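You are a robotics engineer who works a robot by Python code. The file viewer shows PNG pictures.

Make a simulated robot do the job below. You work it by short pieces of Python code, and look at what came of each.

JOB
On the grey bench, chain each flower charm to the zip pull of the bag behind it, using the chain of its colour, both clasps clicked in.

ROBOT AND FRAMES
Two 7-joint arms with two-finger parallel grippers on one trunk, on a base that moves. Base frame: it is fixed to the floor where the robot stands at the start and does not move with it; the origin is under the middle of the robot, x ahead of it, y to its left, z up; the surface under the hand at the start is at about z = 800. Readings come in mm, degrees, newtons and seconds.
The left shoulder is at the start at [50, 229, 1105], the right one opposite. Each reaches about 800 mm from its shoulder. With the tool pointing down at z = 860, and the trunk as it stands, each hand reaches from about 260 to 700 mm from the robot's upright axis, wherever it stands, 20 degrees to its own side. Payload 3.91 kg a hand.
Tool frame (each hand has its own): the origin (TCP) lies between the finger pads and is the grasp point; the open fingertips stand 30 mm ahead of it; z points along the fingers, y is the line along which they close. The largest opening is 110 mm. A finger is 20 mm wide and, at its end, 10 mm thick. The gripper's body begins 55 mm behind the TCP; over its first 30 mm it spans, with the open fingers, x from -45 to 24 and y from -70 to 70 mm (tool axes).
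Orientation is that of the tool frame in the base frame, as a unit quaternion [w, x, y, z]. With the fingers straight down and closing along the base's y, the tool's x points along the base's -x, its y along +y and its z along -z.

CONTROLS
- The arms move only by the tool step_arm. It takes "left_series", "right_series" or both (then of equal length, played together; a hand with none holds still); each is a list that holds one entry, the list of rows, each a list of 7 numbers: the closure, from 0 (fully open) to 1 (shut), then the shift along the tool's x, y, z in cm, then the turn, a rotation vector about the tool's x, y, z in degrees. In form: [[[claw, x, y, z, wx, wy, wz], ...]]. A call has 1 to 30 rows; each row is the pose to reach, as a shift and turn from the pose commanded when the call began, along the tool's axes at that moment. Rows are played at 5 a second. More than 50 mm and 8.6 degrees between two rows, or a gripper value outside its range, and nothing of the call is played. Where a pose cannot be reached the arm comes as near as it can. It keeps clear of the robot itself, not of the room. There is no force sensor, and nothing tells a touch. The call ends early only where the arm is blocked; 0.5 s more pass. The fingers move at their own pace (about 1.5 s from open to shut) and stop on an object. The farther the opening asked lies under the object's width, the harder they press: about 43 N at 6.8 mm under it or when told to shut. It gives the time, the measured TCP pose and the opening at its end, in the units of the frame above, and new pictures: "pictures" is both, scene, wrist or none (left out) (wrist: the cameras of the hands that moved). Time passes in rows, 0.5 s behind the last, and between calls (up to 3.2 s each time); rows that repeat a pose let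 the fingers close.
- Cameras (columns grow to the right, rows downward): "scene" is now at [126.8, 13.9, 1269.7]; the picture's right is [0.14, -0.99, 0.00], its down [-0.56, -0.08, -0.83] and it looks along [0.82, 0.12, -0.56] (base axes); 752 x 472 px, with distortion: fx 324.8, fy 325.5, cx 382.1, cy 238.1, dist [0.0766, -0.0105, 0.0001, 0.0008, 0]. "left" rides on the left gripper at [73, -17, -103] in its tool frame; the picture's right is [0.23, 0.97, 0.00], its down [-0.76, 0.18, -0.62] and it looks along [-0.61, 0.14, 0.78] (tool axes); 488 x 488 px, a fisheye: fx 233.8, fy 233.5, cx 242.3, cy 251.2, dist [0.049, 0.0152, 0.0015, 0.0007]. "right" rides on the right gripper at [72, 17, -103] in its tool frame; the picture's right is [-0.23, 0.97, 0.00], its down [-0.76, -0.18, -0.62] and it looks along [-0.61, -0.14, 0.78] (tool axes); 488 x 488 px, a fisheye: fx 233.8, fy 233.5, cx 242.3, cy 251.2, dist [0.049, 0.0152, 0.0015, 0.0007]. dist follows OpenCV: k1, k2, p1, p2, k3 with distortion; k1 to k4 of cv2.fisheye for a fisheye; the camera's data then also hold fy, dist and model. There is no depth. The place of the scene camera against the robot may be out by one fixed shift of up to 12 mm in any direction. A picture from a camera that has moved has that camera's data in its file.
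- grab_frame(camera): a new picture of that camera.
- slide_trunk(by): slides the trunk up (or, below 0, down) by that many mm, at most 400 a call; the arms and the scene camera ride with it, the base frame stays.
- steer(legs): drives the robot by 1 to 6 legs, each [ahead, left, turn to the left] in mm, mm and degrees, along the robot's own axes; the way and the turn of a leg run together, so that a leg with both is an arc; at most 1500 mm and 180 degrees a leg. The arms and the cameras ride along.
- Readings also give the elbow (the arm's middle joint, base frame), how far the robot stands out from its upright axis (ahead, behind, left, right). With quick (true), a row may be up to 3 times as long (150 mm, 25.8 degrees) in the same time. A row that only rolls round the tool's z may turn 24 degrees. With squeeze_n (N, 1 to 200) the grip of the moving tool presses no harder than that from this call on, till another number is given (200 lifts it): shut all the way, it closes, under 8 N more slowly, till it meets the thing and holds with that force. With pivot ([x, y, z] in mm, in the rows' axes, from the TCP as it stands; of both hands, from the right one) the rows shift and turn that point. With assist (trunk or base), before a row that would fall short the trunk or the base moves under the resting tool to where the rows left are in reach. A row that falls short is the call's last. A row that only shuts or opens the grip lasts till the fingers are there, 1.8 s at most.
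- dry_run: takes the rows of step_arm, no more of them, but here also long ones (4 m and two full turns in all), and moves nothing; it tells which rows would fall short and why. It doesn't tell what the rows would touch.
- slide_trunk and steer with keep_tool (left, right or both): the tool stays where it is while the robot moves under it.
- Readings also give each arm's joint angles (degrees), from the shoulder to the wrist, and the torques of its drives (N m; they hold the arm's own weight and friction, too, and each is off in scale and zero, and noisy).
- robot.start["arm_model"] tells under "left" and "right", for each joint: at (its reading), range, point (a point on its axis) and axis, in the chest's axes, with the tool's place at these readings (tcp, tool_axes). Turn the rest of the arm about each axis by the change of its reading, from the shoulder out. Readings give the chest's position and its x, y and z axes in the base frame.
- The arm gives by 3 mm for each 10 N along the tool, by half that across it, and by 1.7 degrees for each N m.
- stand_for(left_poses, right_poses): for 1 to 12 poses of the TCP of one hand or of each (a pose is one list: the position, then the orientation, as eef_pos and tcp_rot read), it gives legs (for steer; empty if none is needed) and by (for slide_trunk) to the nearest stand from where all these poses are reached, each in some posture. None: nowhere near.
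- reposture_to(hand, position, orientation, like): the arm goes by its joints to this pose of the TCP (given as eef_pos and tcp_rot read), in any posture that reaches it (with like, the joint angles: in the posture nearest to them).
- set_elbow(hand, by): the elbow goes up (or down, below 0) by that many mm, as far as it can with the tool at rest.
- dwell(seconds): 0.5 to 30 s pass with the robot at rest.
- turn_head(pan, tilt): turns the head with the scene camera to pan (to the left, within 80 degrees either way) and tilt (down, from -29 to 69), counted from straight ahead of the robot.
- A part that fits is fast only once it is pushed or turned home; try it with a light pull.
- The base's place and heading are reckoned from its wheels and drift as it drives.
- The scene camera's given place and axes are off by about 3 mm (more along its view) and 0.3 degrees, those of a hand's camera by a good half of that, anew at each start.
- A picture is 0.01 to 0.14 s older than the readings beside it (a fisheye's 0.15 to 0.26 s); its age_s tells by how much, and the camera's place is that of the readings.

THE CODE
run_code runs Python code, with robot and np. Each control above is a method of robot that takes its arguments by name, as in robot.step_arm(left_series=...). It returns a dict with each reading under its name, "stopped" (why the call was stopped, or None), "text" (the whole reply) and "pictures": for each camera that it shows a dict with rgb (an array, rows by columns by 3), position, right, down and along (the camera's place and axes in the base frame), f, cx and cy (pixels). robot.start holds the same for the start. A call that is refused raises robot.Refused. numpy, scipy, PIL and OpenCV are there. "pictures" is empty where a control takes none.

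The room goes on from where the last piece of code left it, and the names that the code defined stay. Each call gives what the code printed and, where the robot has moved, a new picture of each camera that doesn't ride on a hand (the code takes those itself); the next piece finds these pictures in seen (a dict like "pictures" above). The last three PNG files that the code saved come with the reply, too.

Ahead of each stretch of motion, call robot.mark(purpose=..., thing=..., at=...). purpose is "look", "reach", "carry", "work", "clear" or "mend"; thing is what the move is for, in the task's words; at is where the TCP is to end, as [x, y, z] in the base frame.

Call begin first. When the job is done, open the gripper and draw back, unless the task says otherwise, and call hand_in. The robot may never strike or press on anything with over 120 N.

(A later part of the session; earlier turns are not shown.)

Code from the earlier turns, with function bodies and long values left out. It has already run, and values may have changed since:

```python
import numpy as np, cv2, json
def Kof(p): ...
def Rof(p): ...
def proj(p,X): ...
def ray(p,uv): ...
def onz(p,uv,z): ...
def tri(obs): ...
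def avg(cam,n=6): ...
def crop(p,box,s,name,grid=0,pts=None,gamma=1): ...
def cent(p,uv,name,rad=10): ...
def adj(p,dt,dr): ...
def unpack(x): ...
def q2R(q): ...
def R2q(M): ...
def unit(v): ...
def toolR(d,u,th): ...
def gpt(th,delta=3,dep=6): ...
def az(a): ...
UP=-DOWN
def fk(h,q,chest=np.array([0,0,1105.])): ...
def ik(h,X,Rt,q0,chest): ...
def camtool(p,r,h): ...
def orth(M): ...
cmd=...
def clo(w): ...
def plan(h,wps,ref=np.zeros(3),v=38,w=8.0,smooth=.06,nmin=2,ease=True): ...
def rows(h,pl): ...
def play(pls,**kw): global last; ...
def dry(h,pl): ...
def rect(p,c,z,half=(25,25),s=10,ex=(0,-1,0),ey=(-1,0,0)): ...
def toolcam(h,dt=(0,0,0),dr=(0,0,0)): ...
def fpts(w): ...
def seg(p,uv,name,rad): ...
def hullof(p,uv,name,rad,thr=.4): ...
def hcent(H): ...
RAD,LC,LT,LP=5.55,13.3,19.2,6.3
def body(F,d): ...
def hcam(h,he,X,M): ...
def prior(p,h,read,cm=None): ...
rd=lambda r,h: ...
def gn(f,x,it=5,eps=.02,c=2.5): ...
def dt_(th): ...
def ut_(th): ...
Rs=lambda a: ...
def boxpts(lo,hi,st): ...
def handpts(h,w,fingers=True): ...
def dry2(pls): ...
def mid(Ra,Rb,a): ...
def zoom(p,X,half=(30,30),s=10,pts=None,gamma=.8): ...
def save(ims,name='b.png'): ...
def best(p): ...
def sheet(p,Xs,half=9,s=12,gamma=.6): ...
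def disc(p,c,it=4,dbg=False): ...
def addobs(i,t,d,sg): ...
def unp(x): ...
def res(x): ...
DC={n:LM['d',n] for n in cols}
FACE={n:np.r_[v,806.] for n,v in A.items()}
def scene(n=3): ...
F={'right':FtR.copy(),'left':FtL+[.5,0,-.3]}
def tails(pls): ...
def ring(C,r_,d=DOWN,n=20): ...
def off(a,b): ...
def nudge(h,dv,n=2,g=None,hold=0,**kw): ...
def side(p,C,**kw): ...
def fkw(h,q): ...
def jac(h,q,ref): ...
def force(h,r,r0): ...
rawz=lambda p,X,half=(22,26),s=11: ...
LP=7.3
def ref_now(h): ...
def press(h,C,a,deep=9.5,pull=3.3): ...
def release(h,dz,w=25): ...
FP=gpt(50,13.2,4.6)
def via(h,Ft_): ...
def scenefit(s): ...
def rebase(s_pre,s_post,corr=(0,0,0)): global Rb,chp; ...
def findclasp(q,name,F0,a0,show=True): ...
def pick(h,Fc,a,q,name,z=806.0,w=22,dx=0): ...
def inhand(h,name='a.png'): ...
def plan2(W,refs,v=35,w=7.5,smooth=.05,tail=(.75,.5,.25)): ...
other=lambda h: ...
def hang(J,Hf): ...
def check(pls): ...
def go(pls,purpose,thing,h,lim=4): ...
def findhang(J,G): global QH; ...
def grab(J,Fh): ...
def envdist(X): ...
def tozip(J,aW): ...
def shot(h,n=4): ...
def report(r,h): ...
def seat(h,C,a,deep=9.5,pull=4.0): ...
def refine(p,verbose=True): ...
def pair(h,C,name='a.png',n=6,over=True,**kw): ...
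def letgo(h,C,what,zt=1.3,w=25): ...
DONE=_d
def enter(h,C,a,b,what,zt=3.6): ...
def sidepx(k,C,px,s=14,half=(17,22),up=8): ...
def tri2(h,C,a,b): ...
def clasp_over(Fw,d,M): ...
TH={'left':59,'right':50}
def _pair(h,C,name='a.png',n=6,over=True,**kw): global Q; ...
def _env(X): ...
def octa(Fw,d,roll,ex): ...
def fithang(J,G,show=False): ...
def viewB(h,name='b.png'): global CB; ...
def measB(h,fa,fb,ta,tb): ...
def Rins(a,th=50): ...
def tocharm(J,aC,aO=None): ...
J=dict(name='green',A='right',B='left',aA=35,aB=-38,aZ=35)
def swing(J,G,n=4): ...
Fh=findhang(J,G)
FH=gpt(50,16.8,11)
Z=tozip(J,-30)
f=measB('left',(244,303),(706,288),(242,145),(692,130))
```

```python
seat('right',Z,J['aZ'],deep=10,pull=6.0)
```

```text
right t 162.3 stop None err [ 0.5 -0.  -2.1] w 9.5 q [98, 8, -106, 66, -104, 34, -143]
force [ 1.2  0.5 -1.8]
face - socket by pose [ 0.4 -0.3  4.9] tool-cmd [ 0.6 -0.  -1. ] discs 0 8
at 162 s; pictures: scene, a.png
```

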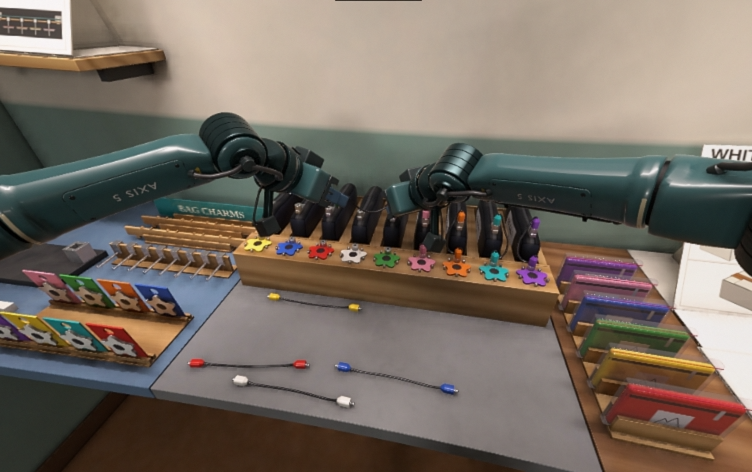

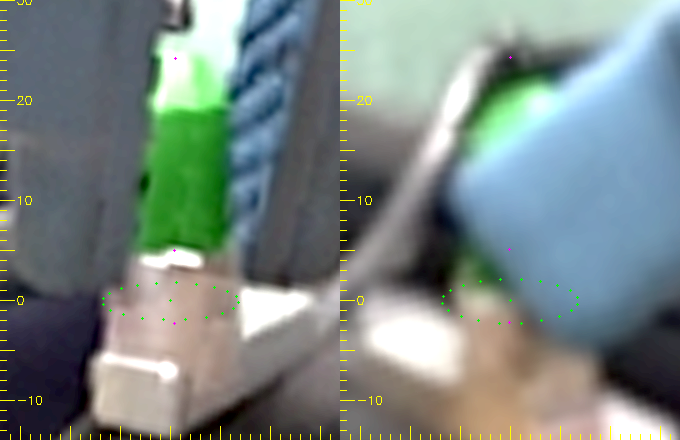

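```python
letgo('right',Z,'zip pull',3.0); C=tocharm(J,-32)
```

```text
right t 163.0 stop None err [-1.  -0.6 -2.3] w 24.5 q [98, 8, -106, 66, -105, 34, -143]
clear: {'rbags': (10.0, 0), 'rdone': (13.5, 2), 'lblock': (15.5, 9), 'lbags': (9.6, 9), 'ldone': (37.8, 9), 'hands': (50.7, 9)}
10 rows: every row is in reach
right t 165.9 stop None err [-0.8  0.2 -1.5] w 30.0 q [103, 29, -110, 96, -118, 36, -128]
left t 165.9 stop None err [ 0.2 -0.1 -1. ] w 13.3 q [81, 35, -85, 90, -119, 49, -149]
face - socket by pose [ 0.5 -1.5 11.7] tool-cmd [ 0.  -1.9 -0.1] discs 5 5
ex [[-0.42, -0.91], [0.74, -0.67]]
at 166 s; pictures: scene, a.png
```

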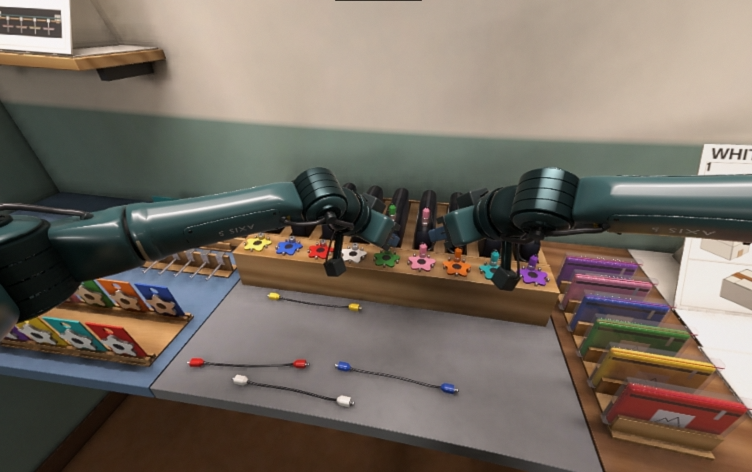

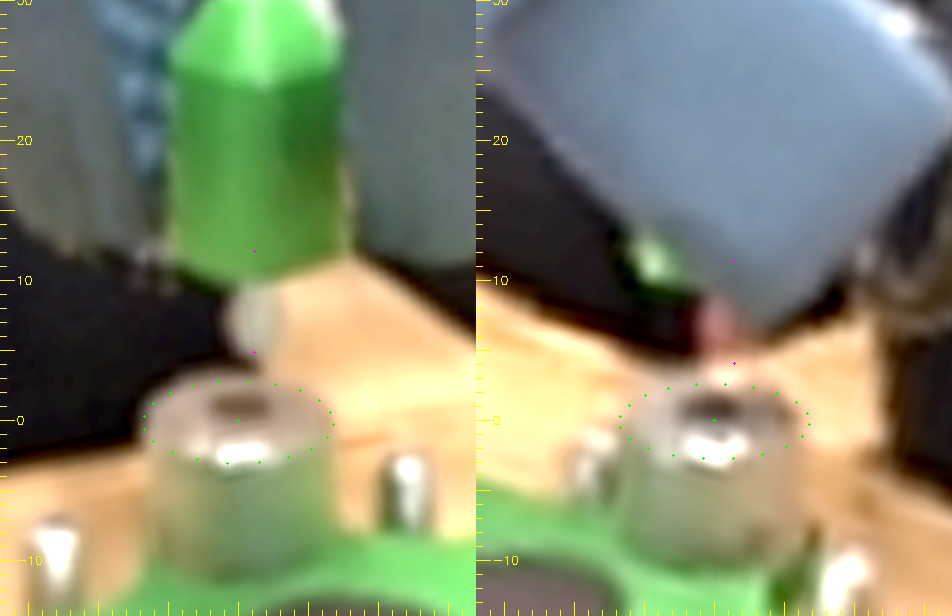

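```python
enter('left',C,1.3,.65,'flower charm')
```

```text
e [-0.3 -1.3  0. ] corr [ 0.7  0.7 -0. ] dz -8.2
left t 167.0 stop None err [-0.4 -0.   2.7] w 13.3 q [80, 36, -85, 90, -120, 48, -149]
force [-2.6  1.6  6.4]
face - socket by pose [ 0.5 -0.3  6.6] tool-cmd [-0.7 -1.4  3. ] discs 5 6
at 167 s; pictures: scene, a.png
```

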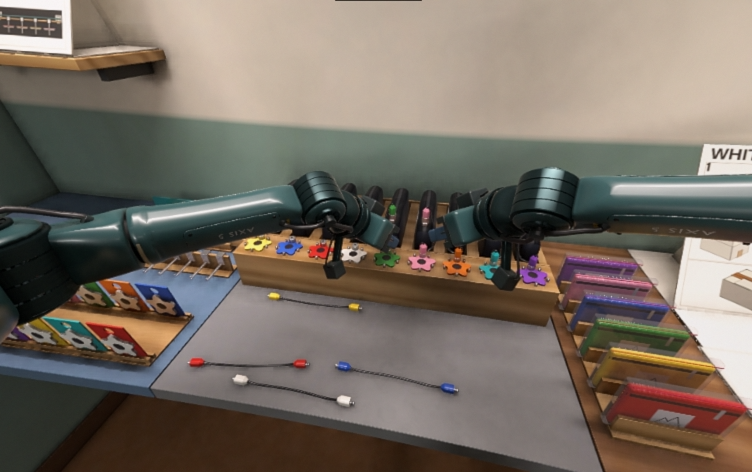

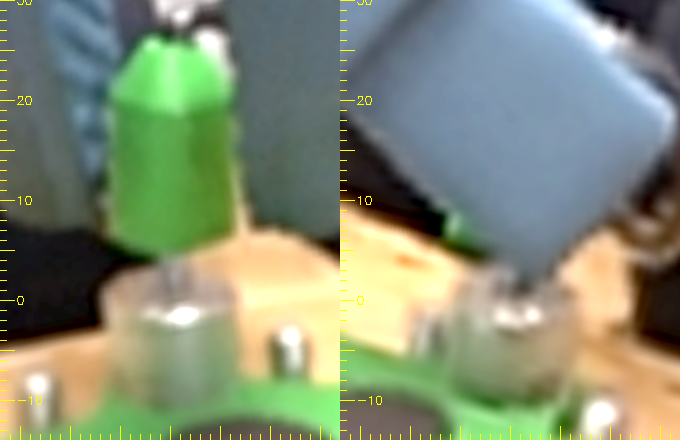

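```python
SKIP={'green'}; seat('left',C,J['aC'],deep=10,pull=5.5)
```

```text
left t 169.2 stop None err [ 0.3 -0.2  2.4] w 13.3 q [80, 35, -85, 90, -119, 49, -150]
force [ 0.1 -0.4 -0.1]
face - socket by pose [ 1.7 -1.   3.3] tool-cmd [ 0.6 -2.3 -2.2] discs 4 4
at 169 s; pictures: scene, a.png
```

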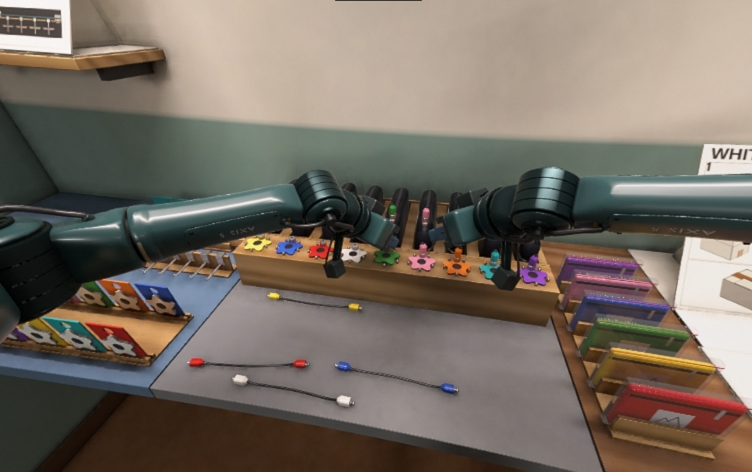

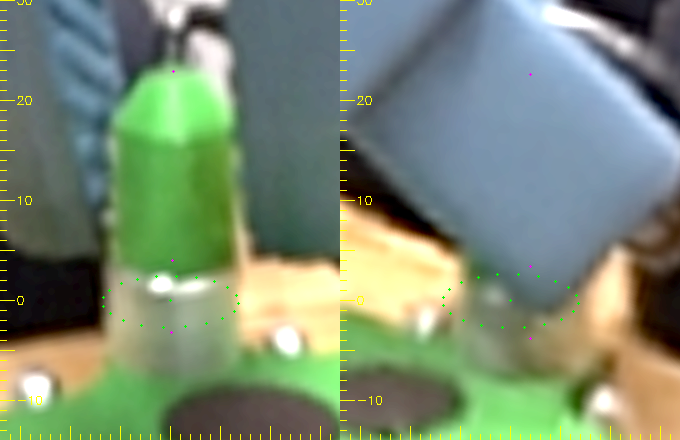

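```python
letgo('left',C,'flower charm',2.0,27); TH['left']=50
F['left']=FP.copy(); F['right']=FH.copy()
a0=ref_now('left'); R0=cmd['left'][1]; Rp=toolR(az(-91),UP,50); T_=np.array([462,-5,841])
W={'left':[(a0-R0[:,2]*38,R0,clo(29)),((595,15,945),mid(R0,Rp,.35),clo(30)),(T_+[22,6,50],mid(R0,Rp,.85),clo(30)),(T_,Rp,clo(30))]}
pls=plan2(W,F,v=36,w=8,tail=(.6,.25))
r=go(pls,'reach','white chain, first clasp','left'); DONE.add('green'); SKIP=set()
h='left'; q=best(shot(h,3)); print('tool-cmd',(q['tool'][0]-cmd[h][0]).round(1))
Fc,a=findclasp(q,'white',np.array([462,-5,805.5]),-90)
```

```text
left t 169.9 stop None err [ 0.1 -0.3 -0.3] w 26.8 q [80, 35, -85, 90, -120, 48, -149]
clear: {'lbench': (36.4, 19), 'lblock': (17.4, 0), 'lbags': (17.9, 0), 'ldone': (38.9, 0), 'hands': (60.0, 0)}
20 rows: every row is in reach
left t 174.4 stop None err [ 0.6 -0.7 -2.4] w 29.6 q [60, 60, -76, 119, -83, 54, -42]
tool-cmd [ 0.1 -0.6 -2.3]
white face [460.   -5.7 805.5] az -95.0 bias 0.20 rms 3.42 vs map [-2.  -0.7  0. ]
at 174 s; pictures: scene, a.png
```

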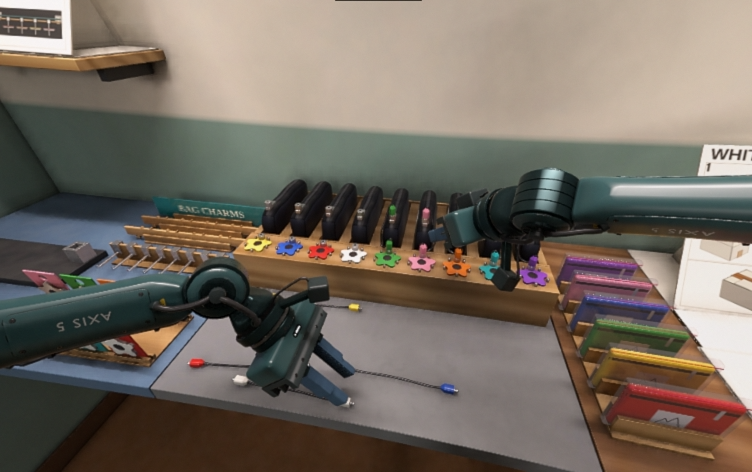

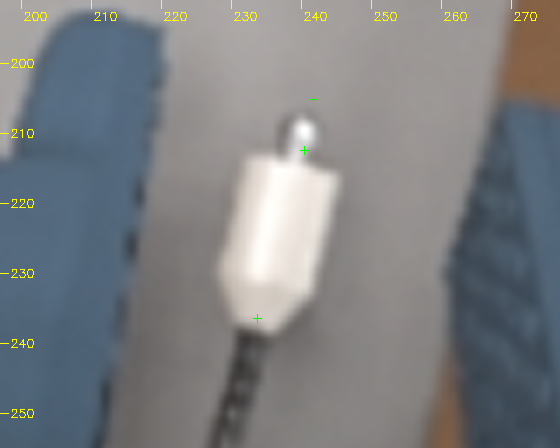

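```python
Ta=onz(q,(233.3,238.7),805.5)[0]; Pa=onz(q,(239.8,207),805.5)[0]; d=unit(Pa-Ta); a=np.degrees(np.arctan2(d[1],d[0])); Fc=(Ta+LT*d+Pa-LP*d)/2; print(Fc,a,np.linalg.norm(Pa-Ta),onz(q,(238.7,214.3),811))
_=pick('left',Fc,a,q,'white',z=806.8)
```

```text
[460.947  -3.853 805.5  ] -92.14305689554493 26.38745105421072 [[461.14   -3.934 811.   ]]
clear: {'lbench': (2.2, 4), 'hands': (152.8, 0)}
left t 176.3 stop None err [ 1.5  0.1 -2.5] w 9.5 q [57, 59, -77, 116, -84, 52, -47]
at 176 s; pictures: scene, a.png
```

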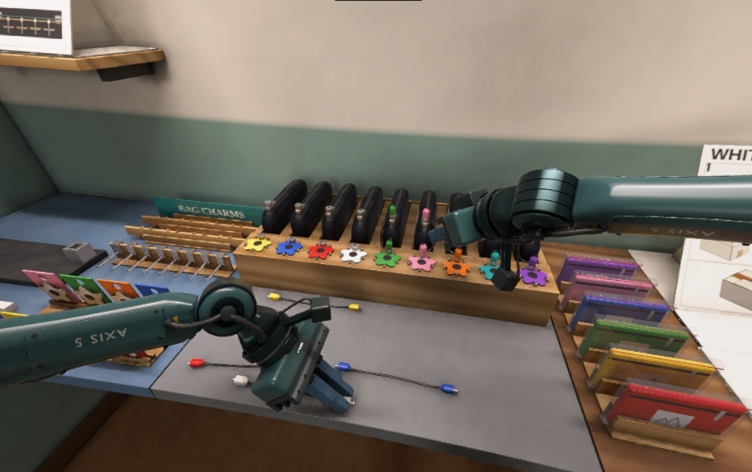

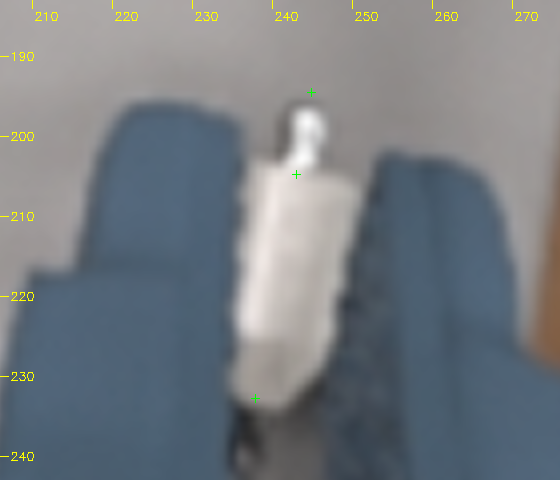

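```python
J=dict(name='white',A='left',B='right',aA=-27,aB=45,aZ=-24)
Hf=np.array([608,25,995.]); G=hang(J,Hf); RA=Rins(J['aA']); RB=Rins(J['aB']); pg=G-az(J['aB'])*45+[0,0,3]
R0=cmd['left'][1]; b0=ref_now('right'); Rb0=cmd['right'][1]
W={'left':[((462,2,840),mid(R0,RA,.06),1),((466,35,915),mid(R0,RA,.33),1),((480,45,982),mid(R0,RA,.6),1),((558,35,995),mid(R0,RA,.88),1),(Hf,RA,1)],
   'right':[(b0,Rb0,clo(32)),((662,-115,950),mid(Rb0,RB,.2),clo(32)),((612,-100,915),mid(Rb0,RB,.6),clo(32)),(pg+[-2,-45,10],RB,clo(32)),(pg,RB,clo(32))]}
pls=plan2(W,F,v=30,w=8,tail=(.85,.6,.35,.12)); r=go(pls,'carry','white chain up to the other hand','left')
last=robot.dwell(seconds=1.0)
QH={k:refine(shot(k,3)) if k==J['A'] else best(shot(k,3)) for k in(J['A'],J['B'])}
save([zoom(q,G+[0,0,9],(28,26),9,pts=[G],gamma=.8) for q in QH.values()],'a.png')
```

```text
clear: {'rblock': (41.9, 10), 'rbags': (37.4, 0), 'rdone': (28.1, 0), 'lbench': (16.9, 0), 'hands': (65.6, 19)}
20 rows: every row is in reach
left t 180.8 stop None err [ 0.8 -1.4 -0. ] w 9.5 q [83, 55, -76, 124, -124, 62, -132]
right t 180.8 stop None err [-1.1  0.4  1.3] w 32.3 q [88, 18, -106, 105, -144, 44, -111]
left discs ['ye', 'bl', 're', 'wh', 'gr', 'pi', 'or'] tool-cmd [ 0.4 -1.7 -0.8] [ 0.08  0.03 -0.02] rms 0.7
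at 184 s; pictures: scene, a.png
```

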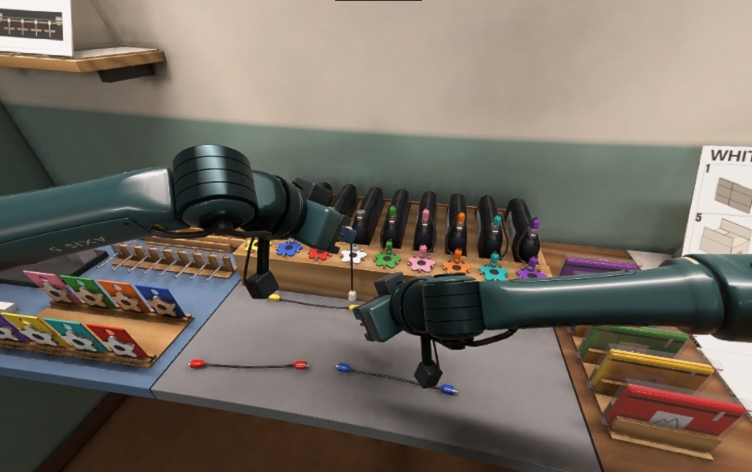

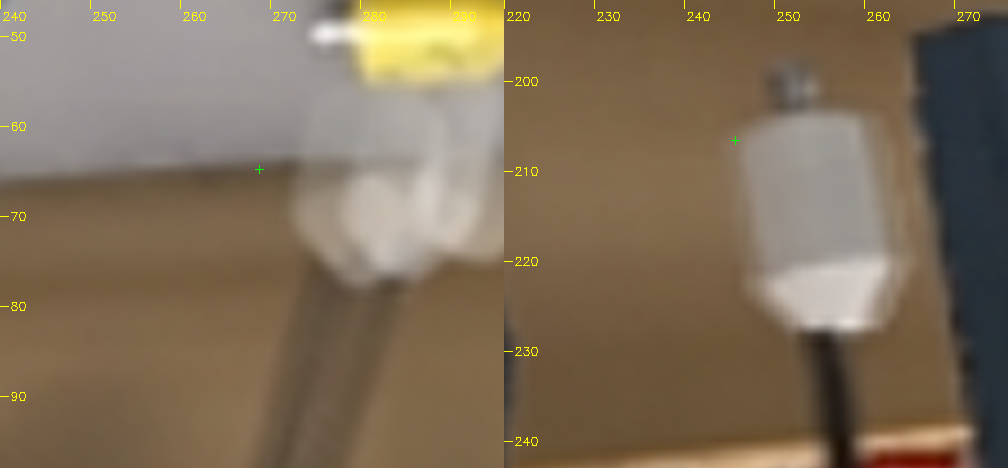

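```python
ims=[]
for i in range(4):
    last=robot.dwell(seconds=.9); p=robot.grab_frame(camera='left')['pictures']['left']; ims.append(zoom(p,G+[0,0,9],(30,22),4,pts=[G]))
    print(last['time_s'],end=' ')
save(ims,'b.png')
QH={k:refine(shot(k,3)) if k==J['A'] else best(shot(k,3)) for k in(J['A'],J['B'])}
save([zoom(q,G+[0,0,9],(28,26),9,pts=[G],gamma=.8) for q in QH.values()],'a.png')
```

```text
186.4 187.3 188.2 189.2 left discs ['ye', 'bl', 're', 'wh', 'gr', 'pi', 'or'] tool-cmd [ 0.3 -1.7 -0.9] [ 0.08  0.03 -0.02] rms 0.7
at 189 s; pictures: scene, b.png, a.png
```

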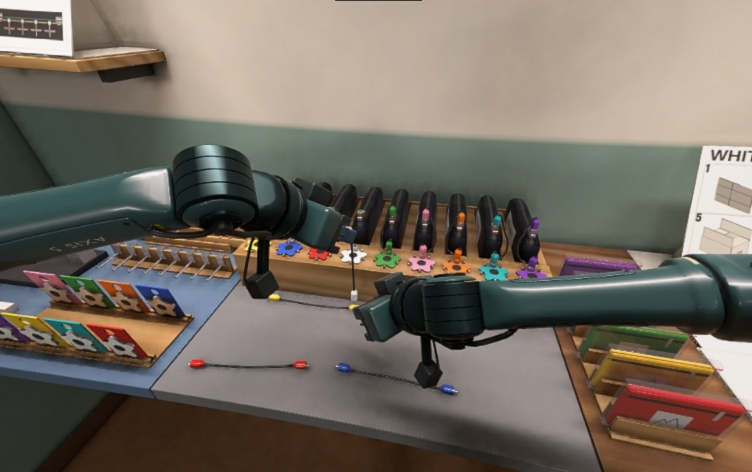

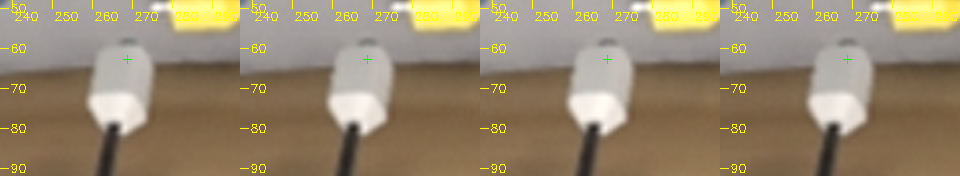

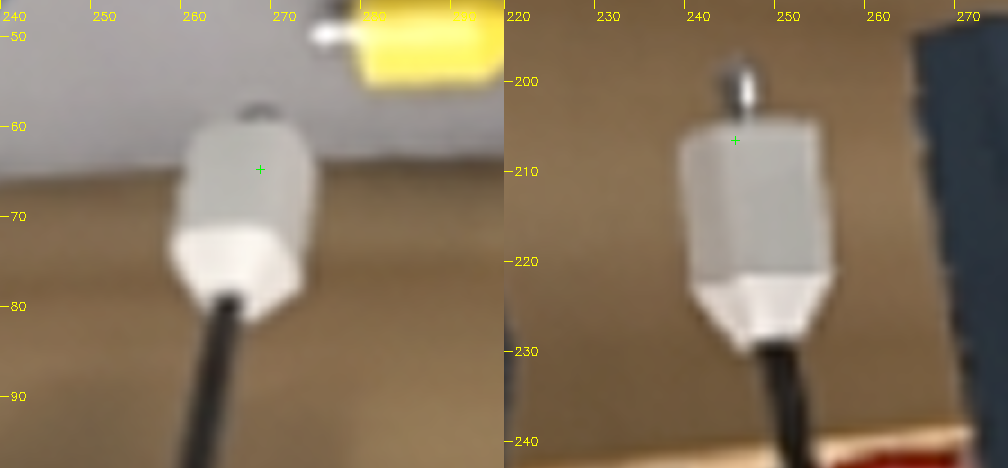

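```python
def hangpts(ta,pa,tb,pb):
    A_,B_=QH[J['A']],QH[J['B']]; o=[]
    for ua,ub in((ta,tb),(pa,pb)):
        X,e=tri([(A_,ua),(B_,ub)]); d=ray(B_,ub)[0]; o.append(B_['position']+d*((X-B_['position'])@d))
    d=unit(o[1]-o[0]); Fh=(o[0]+LT*d+o[1]-LP*d)/2; print('face',Fh.round(1),'vs guess',(Fh-G).round(1),'tilt fwd,left',np.degrees([d@az(J['aB']),d@az(J['aB']+90)]).round(1)); return Fh
Fh=hangpts((265.2,79.3),(268.8,59),(250,229),(246.3,197.5))
FH=gpt(50,16.8,10); _=grab(J,Fh)
```

```text
face [612.7  21.5 860.6] vs guess [-2.1  0.   0.1] tilt fwd,left [-1.3  3.9]
clear: {'rblock': (27.3, 3), 'hands': (33.6, 4)}
5 rows: every row is in reach
right t 190.8 stop None err [-1.5 -0.1  1.5] w 13.7 q [89, 11, -107, 95, -140, 40, -113]
at 191 s; pictures: scene, a.png
```

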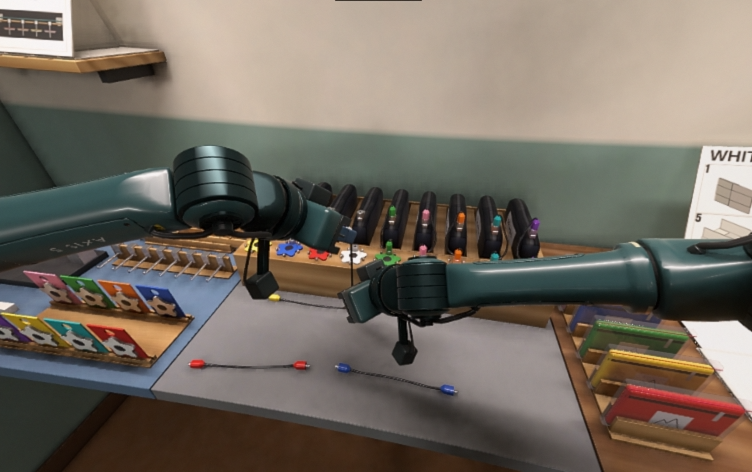

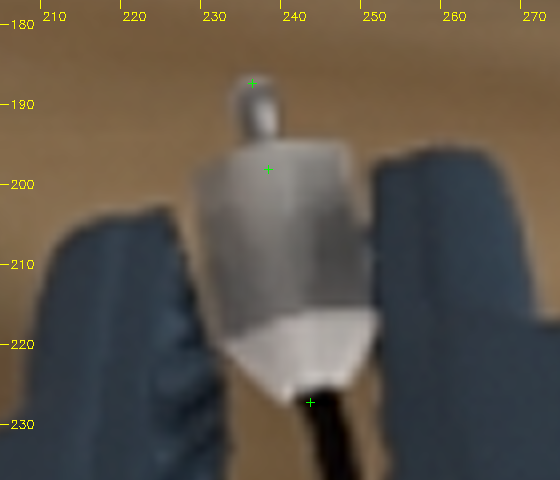

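```python
Z=tozip(J,40); print(np.round(Q['ex'],2)[:,:2].tolist()); viewB('right')
```

```text
tail gap [127, 118, 112, 106, 103, 104, 106, 106, 107, 109, 110, 111]
clear: {'rblock': (30.9, 1), 'rdone': (37.8, 11), 'lbags': (11.8, 11), 'ldone': (41.3, 11), 'hands': (36.6, 0)}
12 rows: every row is in reach
left t 193.6 stop None err [-0.3  0.1  0.4] w 9.5 q [81, 39, -78, 85, -119, 50, -152]
right t 193.6 stop None err [ 0.4  0.3 -0.9] w 13.7 q [104, 18, -106, 82, -103, 35, -144]
face - socket by pose [-0.4 -1.5 10.2] tool-cmd [-0.4 -1.6 -1.6] discs 5 6
[[-0.3, -0.95], [0.71, -0.7]]
at 194 s; pictures: scene, a.png, b.png
```

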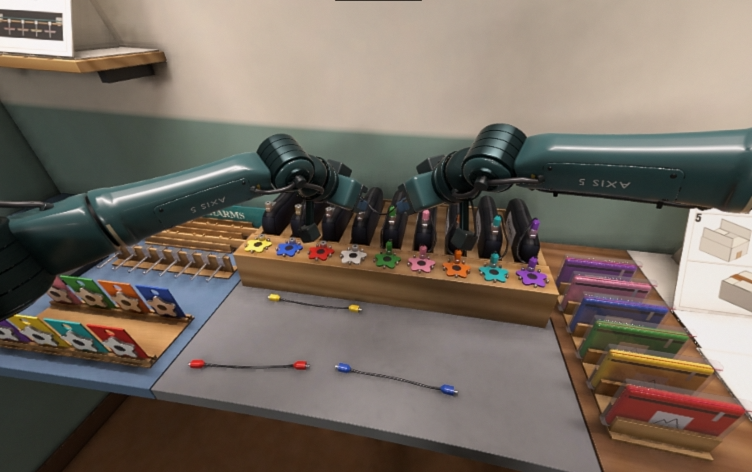

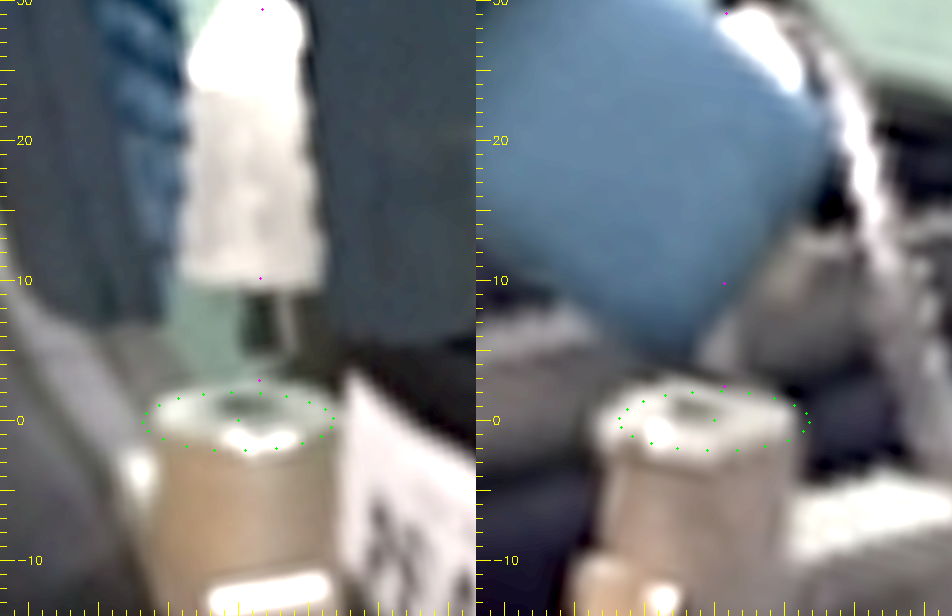

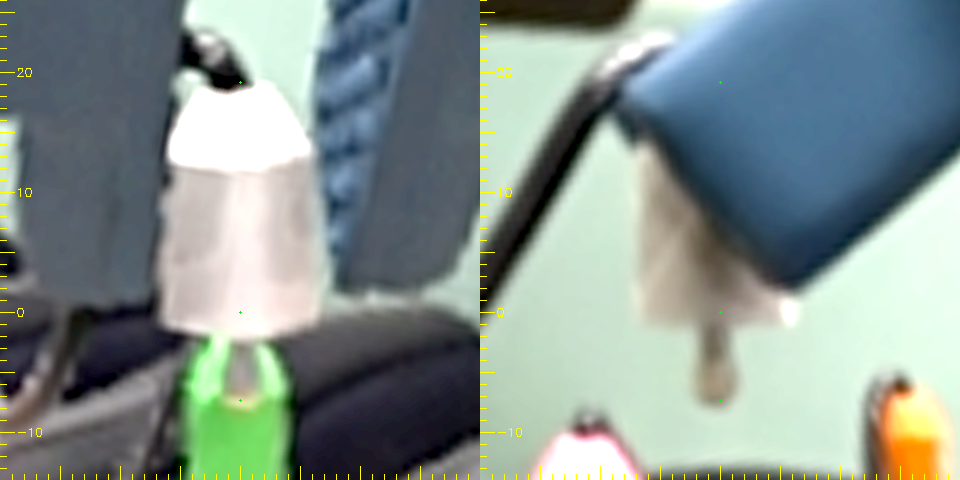

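```python
f=measB('right',(240,322),(716,322),(238,160),(716,160)); F['right']=np.array([f[0],0,f[2]])
enter('left',Z,1.35,1.9,'zip pull')
```

```text
face in tool [ 9.8 -0.  33.9] [array([0. , 0.1]), array([-0. , -0.1])] was [ 9.3  0.  33.1] theta 50.2 side -0.7 [array([0., 0.]), array([-0., -0.])]
e [ 1.  -1.7  0. ] corr [-0.8  1.3 -0. ] dz -8.2
left t 194.9 stop None err [-0.7 -1.1  2.8] w 9.5 q [80, 39, -78, 85, -120, 49, -152]
force [-0.7  0.4  4.1]
face - socket by pose [-0.7 -0.2  6.2] tool-cmd [ 0.1 -1.6  2.5] discs 5 6
at 195 s; pictures: scene, a.png
```

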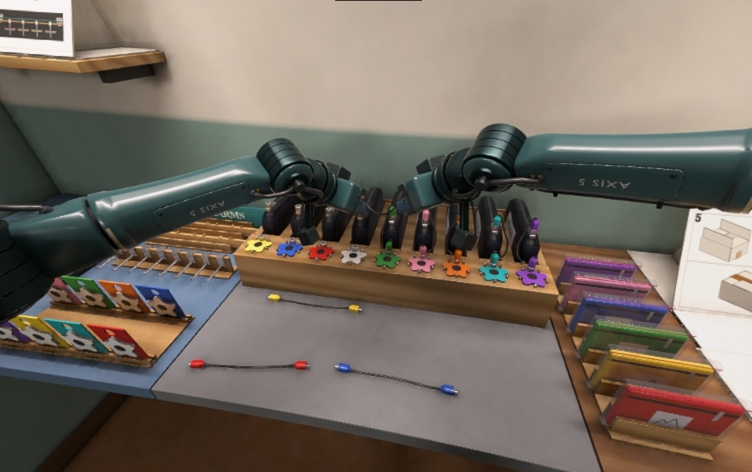

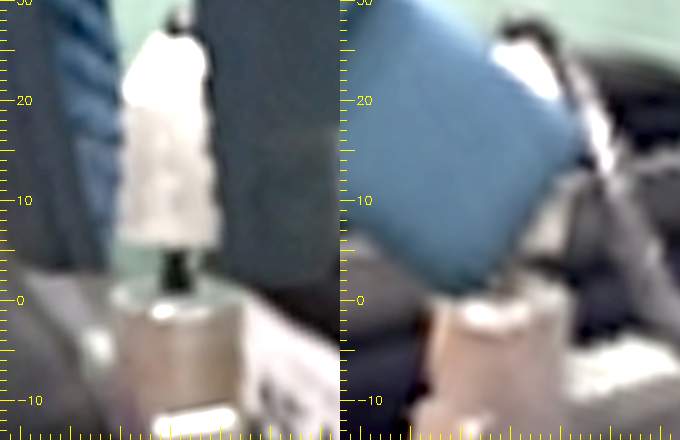

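```python
seat('left',Z,J['aZ'],deep=10,pull=6.0)
```

```text
left t 197.1 stop None err [ 0.4  1.  -1.8] w 9.5 q [80, 39, -78, 85, -119, 49, -152]
force [-0.1  0.1 -0.8]
face - socket by pose [-1.5  0.8  3.2] tool-cmd [-0.7 -0.6 -2.7] discs 5 6
at 197 s; pictures: scene, a.png
```

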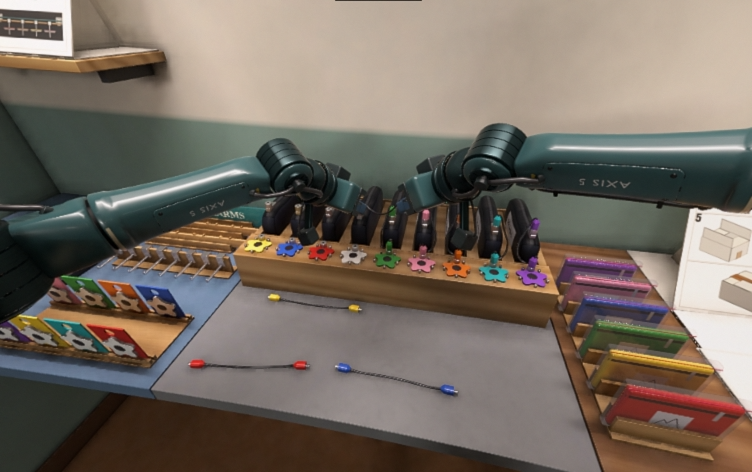

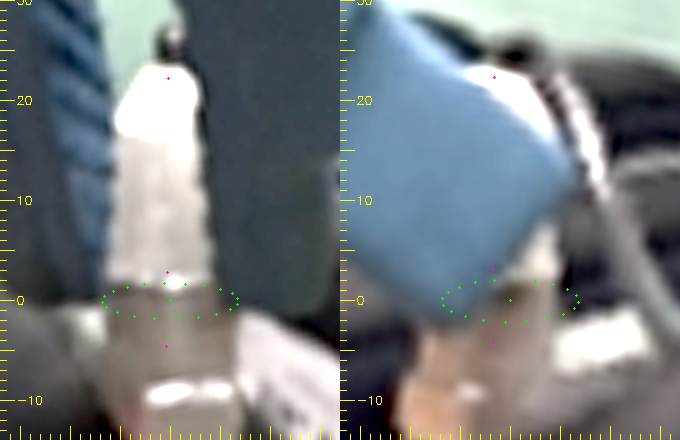

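```python
letgo('left',Z,'zip pull',2.2); C=tocharm(J,44,aO=-20)
```

```text
left t 198.0 stop None err [-0.5 -0.9  0.7] w 24.9 q [80, 39, -78, 85, -120, 49, -152]
clear: {'rblock': (17.9, 9), 'rbags': (10.6, 8), 'rdone': (24.0, 9), 'lbags': (15.7, 0), 'ldone': (40.9, 0), 'hands': (49.6, 6)}
10 rows: every row is in reach
left t 200.7 stop None err [ 1.4 -0.   0.9] w 29.5 q [79, 60, -78, 104, -119, 48, -149]
right t 200.7 stop None err [-2.1 -0.2 -0.5] w 13.7 q [95, 1, -109, 66, -106, 30, -142]
face - socket by pose [-0.3  0.5 12. ] tool-cmd [-1.1  0.5  0.2] discs 3 7
ex [[0.6, -0.8], [-0.62, -0.79]]
at 201 s; pictures: scene, a.png
```

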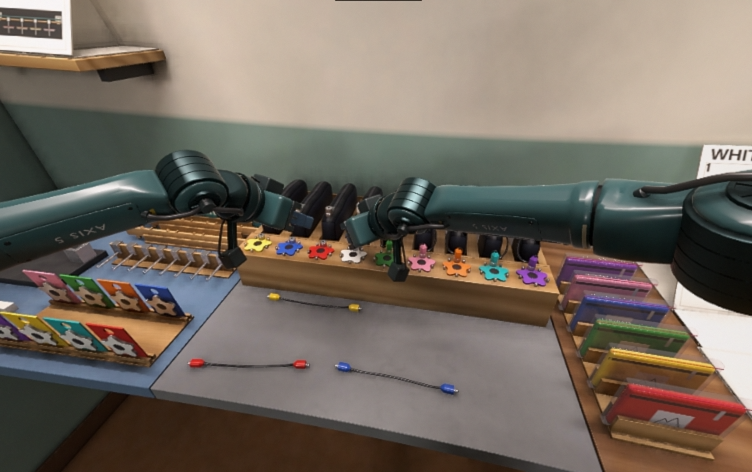

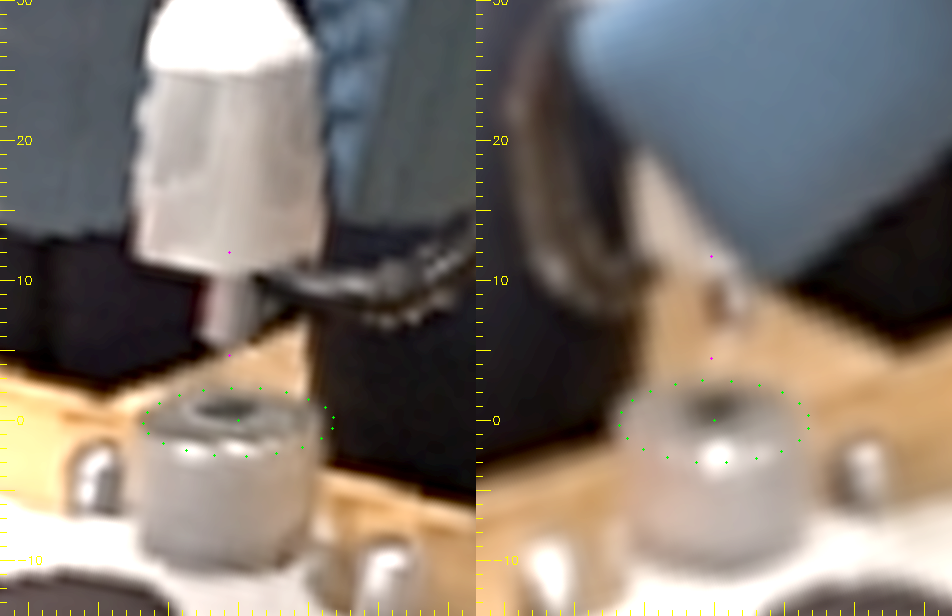

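```python
enter('right',C,0,1.1,'flower charm')
```

```text
e [-0.9 -0.7  0. ] corr [ 1.1  1.  -0. ] dz -8.2
right t 201.7 stop None err [0.1 0.  3.6] w 13.7 q [94, 1, -109, 65, -106, 29, -142]
force [-0.6 -0.9  5.1]
face - socket by pose [2.3 0.7 6.1] tool-cmd [ 0.3 -0.3  2.4] discs 3 7
at 202 s; pictures: scene, a.png
```

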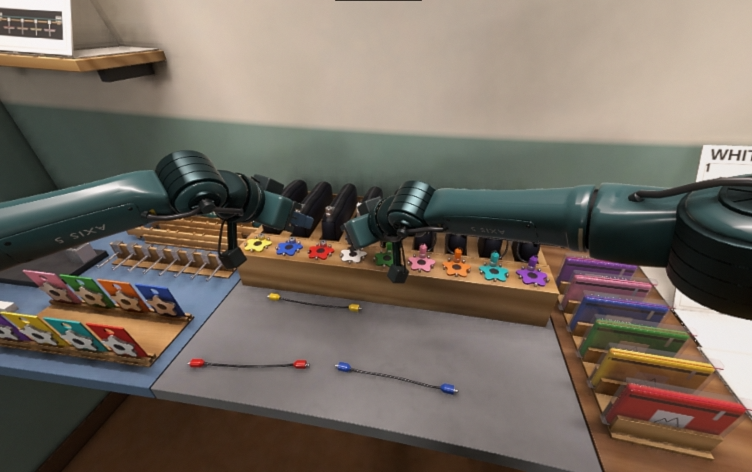

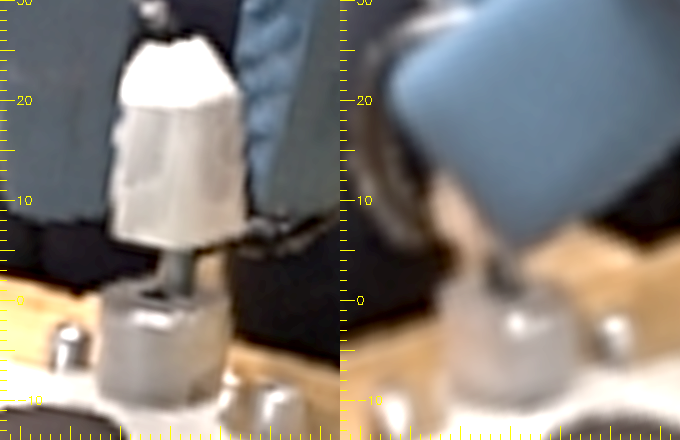

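```python
e=off(1.1,-1.1); print(e)
nudge('right',[-.8*e,-.8*e+[0,0,-1],-.8*e+[0,0,-2]]); print('force',force('right',last,J['r0']).round(1)); pair('right',C,over=False,n=4,s=10)
```

```text
[ 1.798 -0.013  0.   ]
right t 202.6 stop None err [-0.4  0.7  4.1] w 13.6 q [94, 1, -109, 66, -107, 29, -142]
force [-1.5 -1.7  7. ]
face - socket by pose [0.6 1.4 5.1] tool-cmd [0.1 0.4 3.4] discs 3 7
at 203 s; pictures: scene, a.png
```

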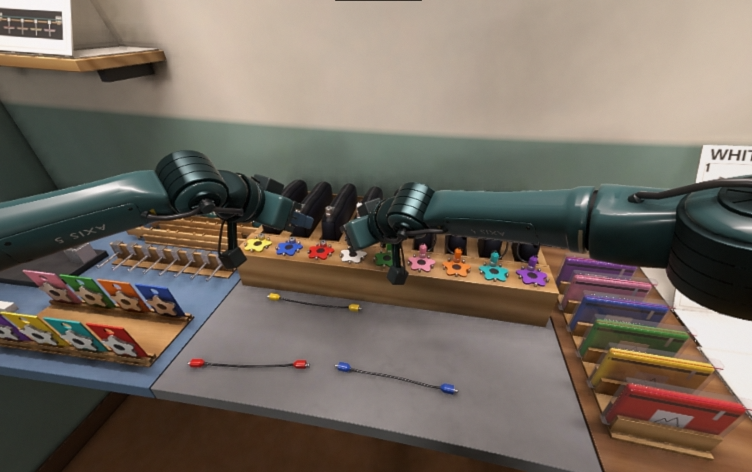

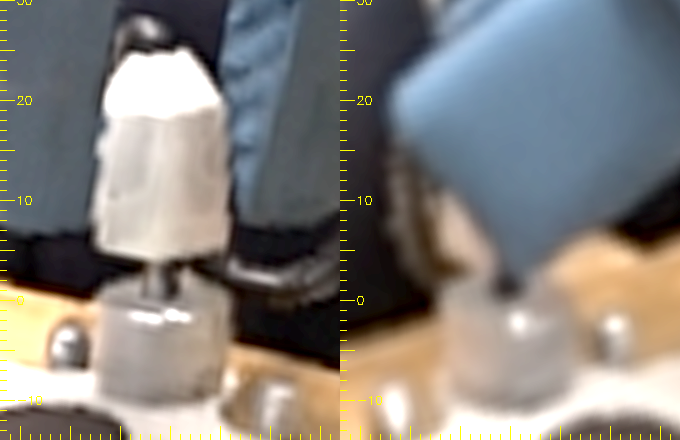

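```python
SKIP={'white'}; seat('right',C,J['aC'],deep=10,pull=5.5)
```

```text
right t 204.7 stop None err [-0.4  0.9 -0.9] w 13.6 q [94, 1, -109, 65, -107, 30, -142]
force [ 3.8  2.9 -2.5]
face - socket by pose [1.5 1.6 1.4] tool-cmd [ 1.   0.8 -4. ] discs 2 5
at 205 s; pictures: scene, a.png
```

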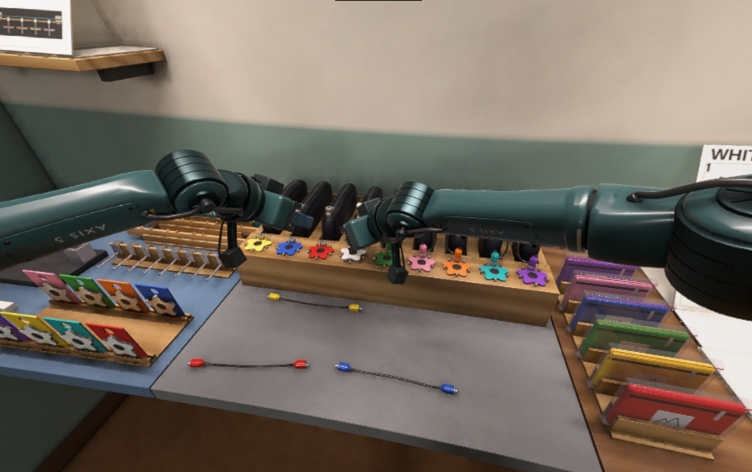

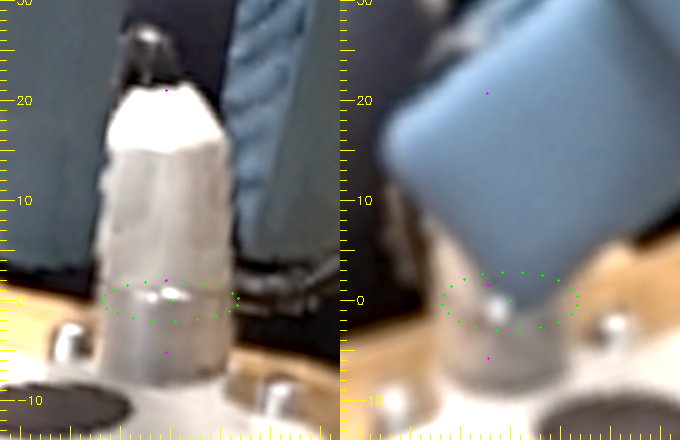

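```python
letgo('right',C,'flower charm',2.8,27)
F['right']=FP.copy(); F['left']=FH.copy()
a0=ref_now('right'); R0=cmd['right'][1]; Rp=toolR(az(89),UP,50); T_=np.array([516,27-132,843])
W={'right':[(a0-R0[:,2]*38,R0,clo(29)),((610,-40,945),mid(R0,Rp,.35),clo(30)),(T_+[16,10,50],mid(R0,Rp,.85),clo(30)),(T_,Rp,clo(30))]}
pls=plan2(W,F,v=36,w=8,tail=(.6,.25))
r=go(pls,'reach','blue chain, first clasp','right'); DONE.add('white'); SKIP=set()
s_pre=scene(4)
robot.mark(purpose='reach',thing='blue chain, first clasp',at=(cmd['right'][0]+[0,132,0]).tolist())
r=robot.steer(legs=[[0,132,0]]); last=r; print(r['stopped'],r['robot x, y, heading'])
s_post=scene(4); scenefit(s_pre); scenefit(s_post)
```

```text
right t 205.3 stop None err [-0.3  0.9  0.3] w 26.7 q [94, 1, -109, 65, -106, 29, -143]
clear: {'rbench': (38.4, 20), 'rblock': (19.5, 0), 'rbags': (15.9, 0), 'rdone': (13.3, 0), 'hands': (63.1, 0)}
21 rows: every row is in reach
right t 210.3 stop None err [-0.1  1.9 -0.6] w 29.3 q [83, 39, -101, 106, -79, 41, -32]
None [86.8, 30.9, -0.6]
[('ye', [-0.4, -0.7]), ('bl', [-0.3, -0.5]), ('re', [-0.1, -0.2]), ('wh', [-0.3, -0.3]), ('gr', [1.0, -1.8]), ('pi', [0.5, -1.7]), ('te', [-0.0, -0.5])]
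[('ye', [-1.0, -0.7]), ('bl', [-0.7, -0.4]), ('re', [-0.5, -0.4]), ('wh', [-0.9, -0.2]), ('pi', [-0.5, -1.7])]
at 212 s; pictures: scene
```

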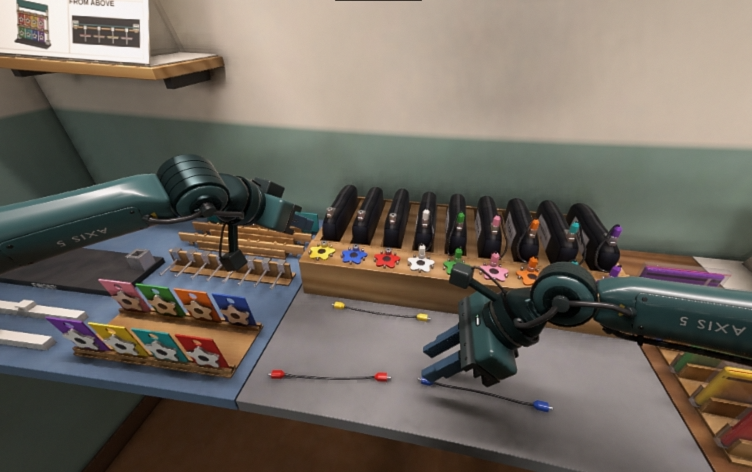

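```python
rebase(s_pre,s_post,np.array([.5,0,0]))
for k in cmd: report(last,k)
DC['green']=DC['green']+[1.1,-1.5,0]; DC['pink']=DC['pink']+[.5,-1.4,0]
h='right'; q=best(shot(h,3)); print('tool-cmd',(q['tool'][0]-cmd[h][0]).round(1))
Fc,a=findclasp(q,'blue',FACE['blueL'],90)
qL=refine(shot('left',3))
```

```text
yaw -0.056 shift [  0.4 131.8  -0. ]
right t 212.2 stop None err [-0.5  1.8  0.8] w 29.3 q [83, 39, -101, 106, -79, 41, -32]
left t 212.2 stop None err [-0.3  0.2  2. ] w 29.5 q [79, 60, -79, 103, -119, 48, -148]
tool-cmd [-0.4  1.4  0.8]
blue face [515.9  27.  805.5] az 85.5 bias -0.19 rms 0.51 vs map [ 0.1 -0.5 -0.5]
left discs ['ye', 'bl', 're', 'wh', 'gr', 'pi'] tool-cmd [0.3 0.1 0.3] [ 0.02  0.01 -0.04] rms 0.3
at 212 s; pictures: a.png
```

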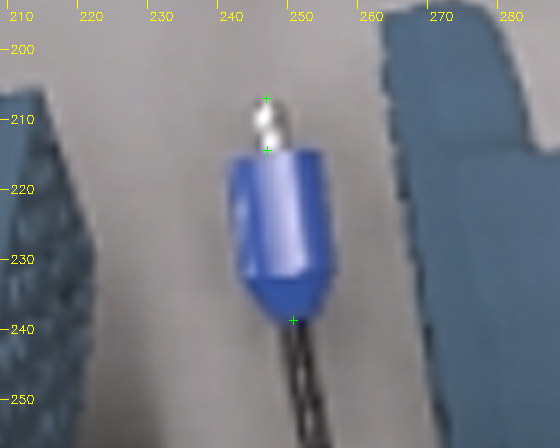

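```python
_=pick('right',Fc,86,q,'blue',z=805.8)
```

```text
clear: {'rbench': (1.2, 4), 'hands': (223.0, 0)}
right t 213.9 stop None err [-1.7  2.  -0.4] w 9.4 q [80, 38, -103, 105, -85, 36, -28]
at 214 s; pictures: scene, a.png
```

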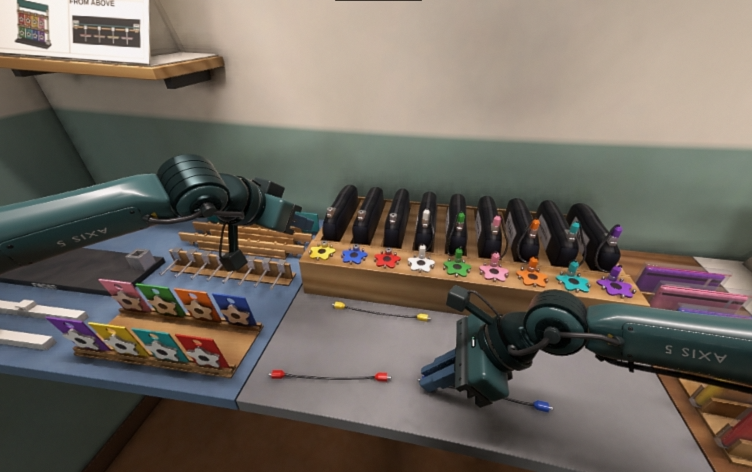

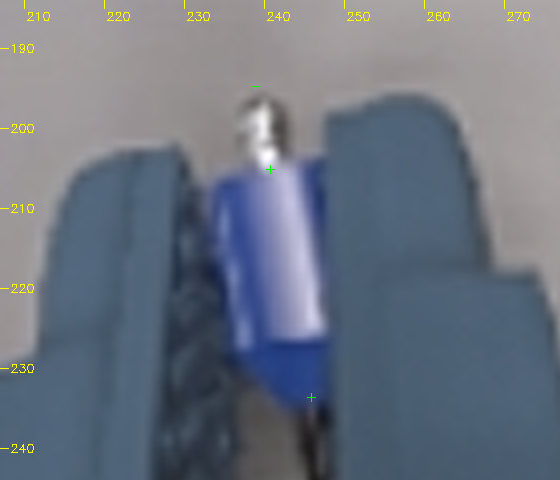

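```python
J=dict(name='blue',A='right',B='left',aA=37,aB=-35,aZ=35)
Hf=np.array([608,100,995.]); G=hang(J,Hf); RA=Rins(J['aA']); RB=Rins(J['aB']); pg=G-az(J['aB'])*45+[0,0,3]
R0=cmd['right'][1]; b0=ref_now('left'); Rb0=cmd['left'][1]
W={'right':[((515,21,840),mid(R0,RA,.06),1),((513,-8,915),mid(R0,RA,.33),1),((520,-5,982),mid(R0,RA,.6),1),((572,58,995),mid(R0,RA,.88),1),(Hf,RA,1)],
   'left':[(b0,Rb0,clo(32)),((665,250,950),mid(Rb0,RB,.2),clo(32)),((615,220,920),mid(Rb0,RB,.6),clo(32)),(pg+[0,42,14],RB,clo(32)),(pg,RB,clo(32))]}
pls=plan2(W,F,v=30,w=8,tail=(.85,.6,.35,.12)); r=go(pls,'carry','blue chain up to the other hand','right')
def still(J,G,n=8):
    global last,QH
    prev=None; o=[]; k=J['A']
    for i in range(n):
        last=robot.dwell(seconds=.9); p=robot.grab_frame(camera=k)['pictures'][k]; im=cv2.GaussianBlur(zoom(p,G+[0,0,9],(25,20),1).astype(float),(0,0),1)
        if prev is not None:
            o.append(int(np.abs(im-prev).max()))
            if o[-1]<14: break
        prev=im
    print('change',o)
    QH={k:refine(shot(k,3)) if k==J['A'] else best(shot(k,3)) for k in(J['A'],J['B'])}
    return fithang(J,G,True)
Fh=still(J,G)
```

```text
clear: {'rbench': (15.6, 0), 'lside': (43.1, 13), 'hands': (66.1, 20)}
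21 rows: every row is in reach
right t 218.6 stop None err [-0.3  2.4  0.9] w 9.4 q [110, 20, -107, 108, -123, 47, -108]
left t 218.6 stop None err [-1.2  0.8 -1.1] w 31.3 q [64, 54, -82, 124, -145, 49, -132]
change [73, 43, 31, 19, 14, 10]
right discs ['ye', 'bl', 're', 'wh', 'gr'] tool-cmd [-0.   1.3 -0.1] [ 0.01  0.01 -0.04] rms 0.4
hanging face [616.8 103.8 861.4] vs guess [ 2.6 -0.8  0.9] tilt fwd 7.4 left 5.6 roll 28 bias [-0.6 -0.6 -0.   0.1 -0.1] rms 0.90
at 227 s; pictures: scene, a.png
```

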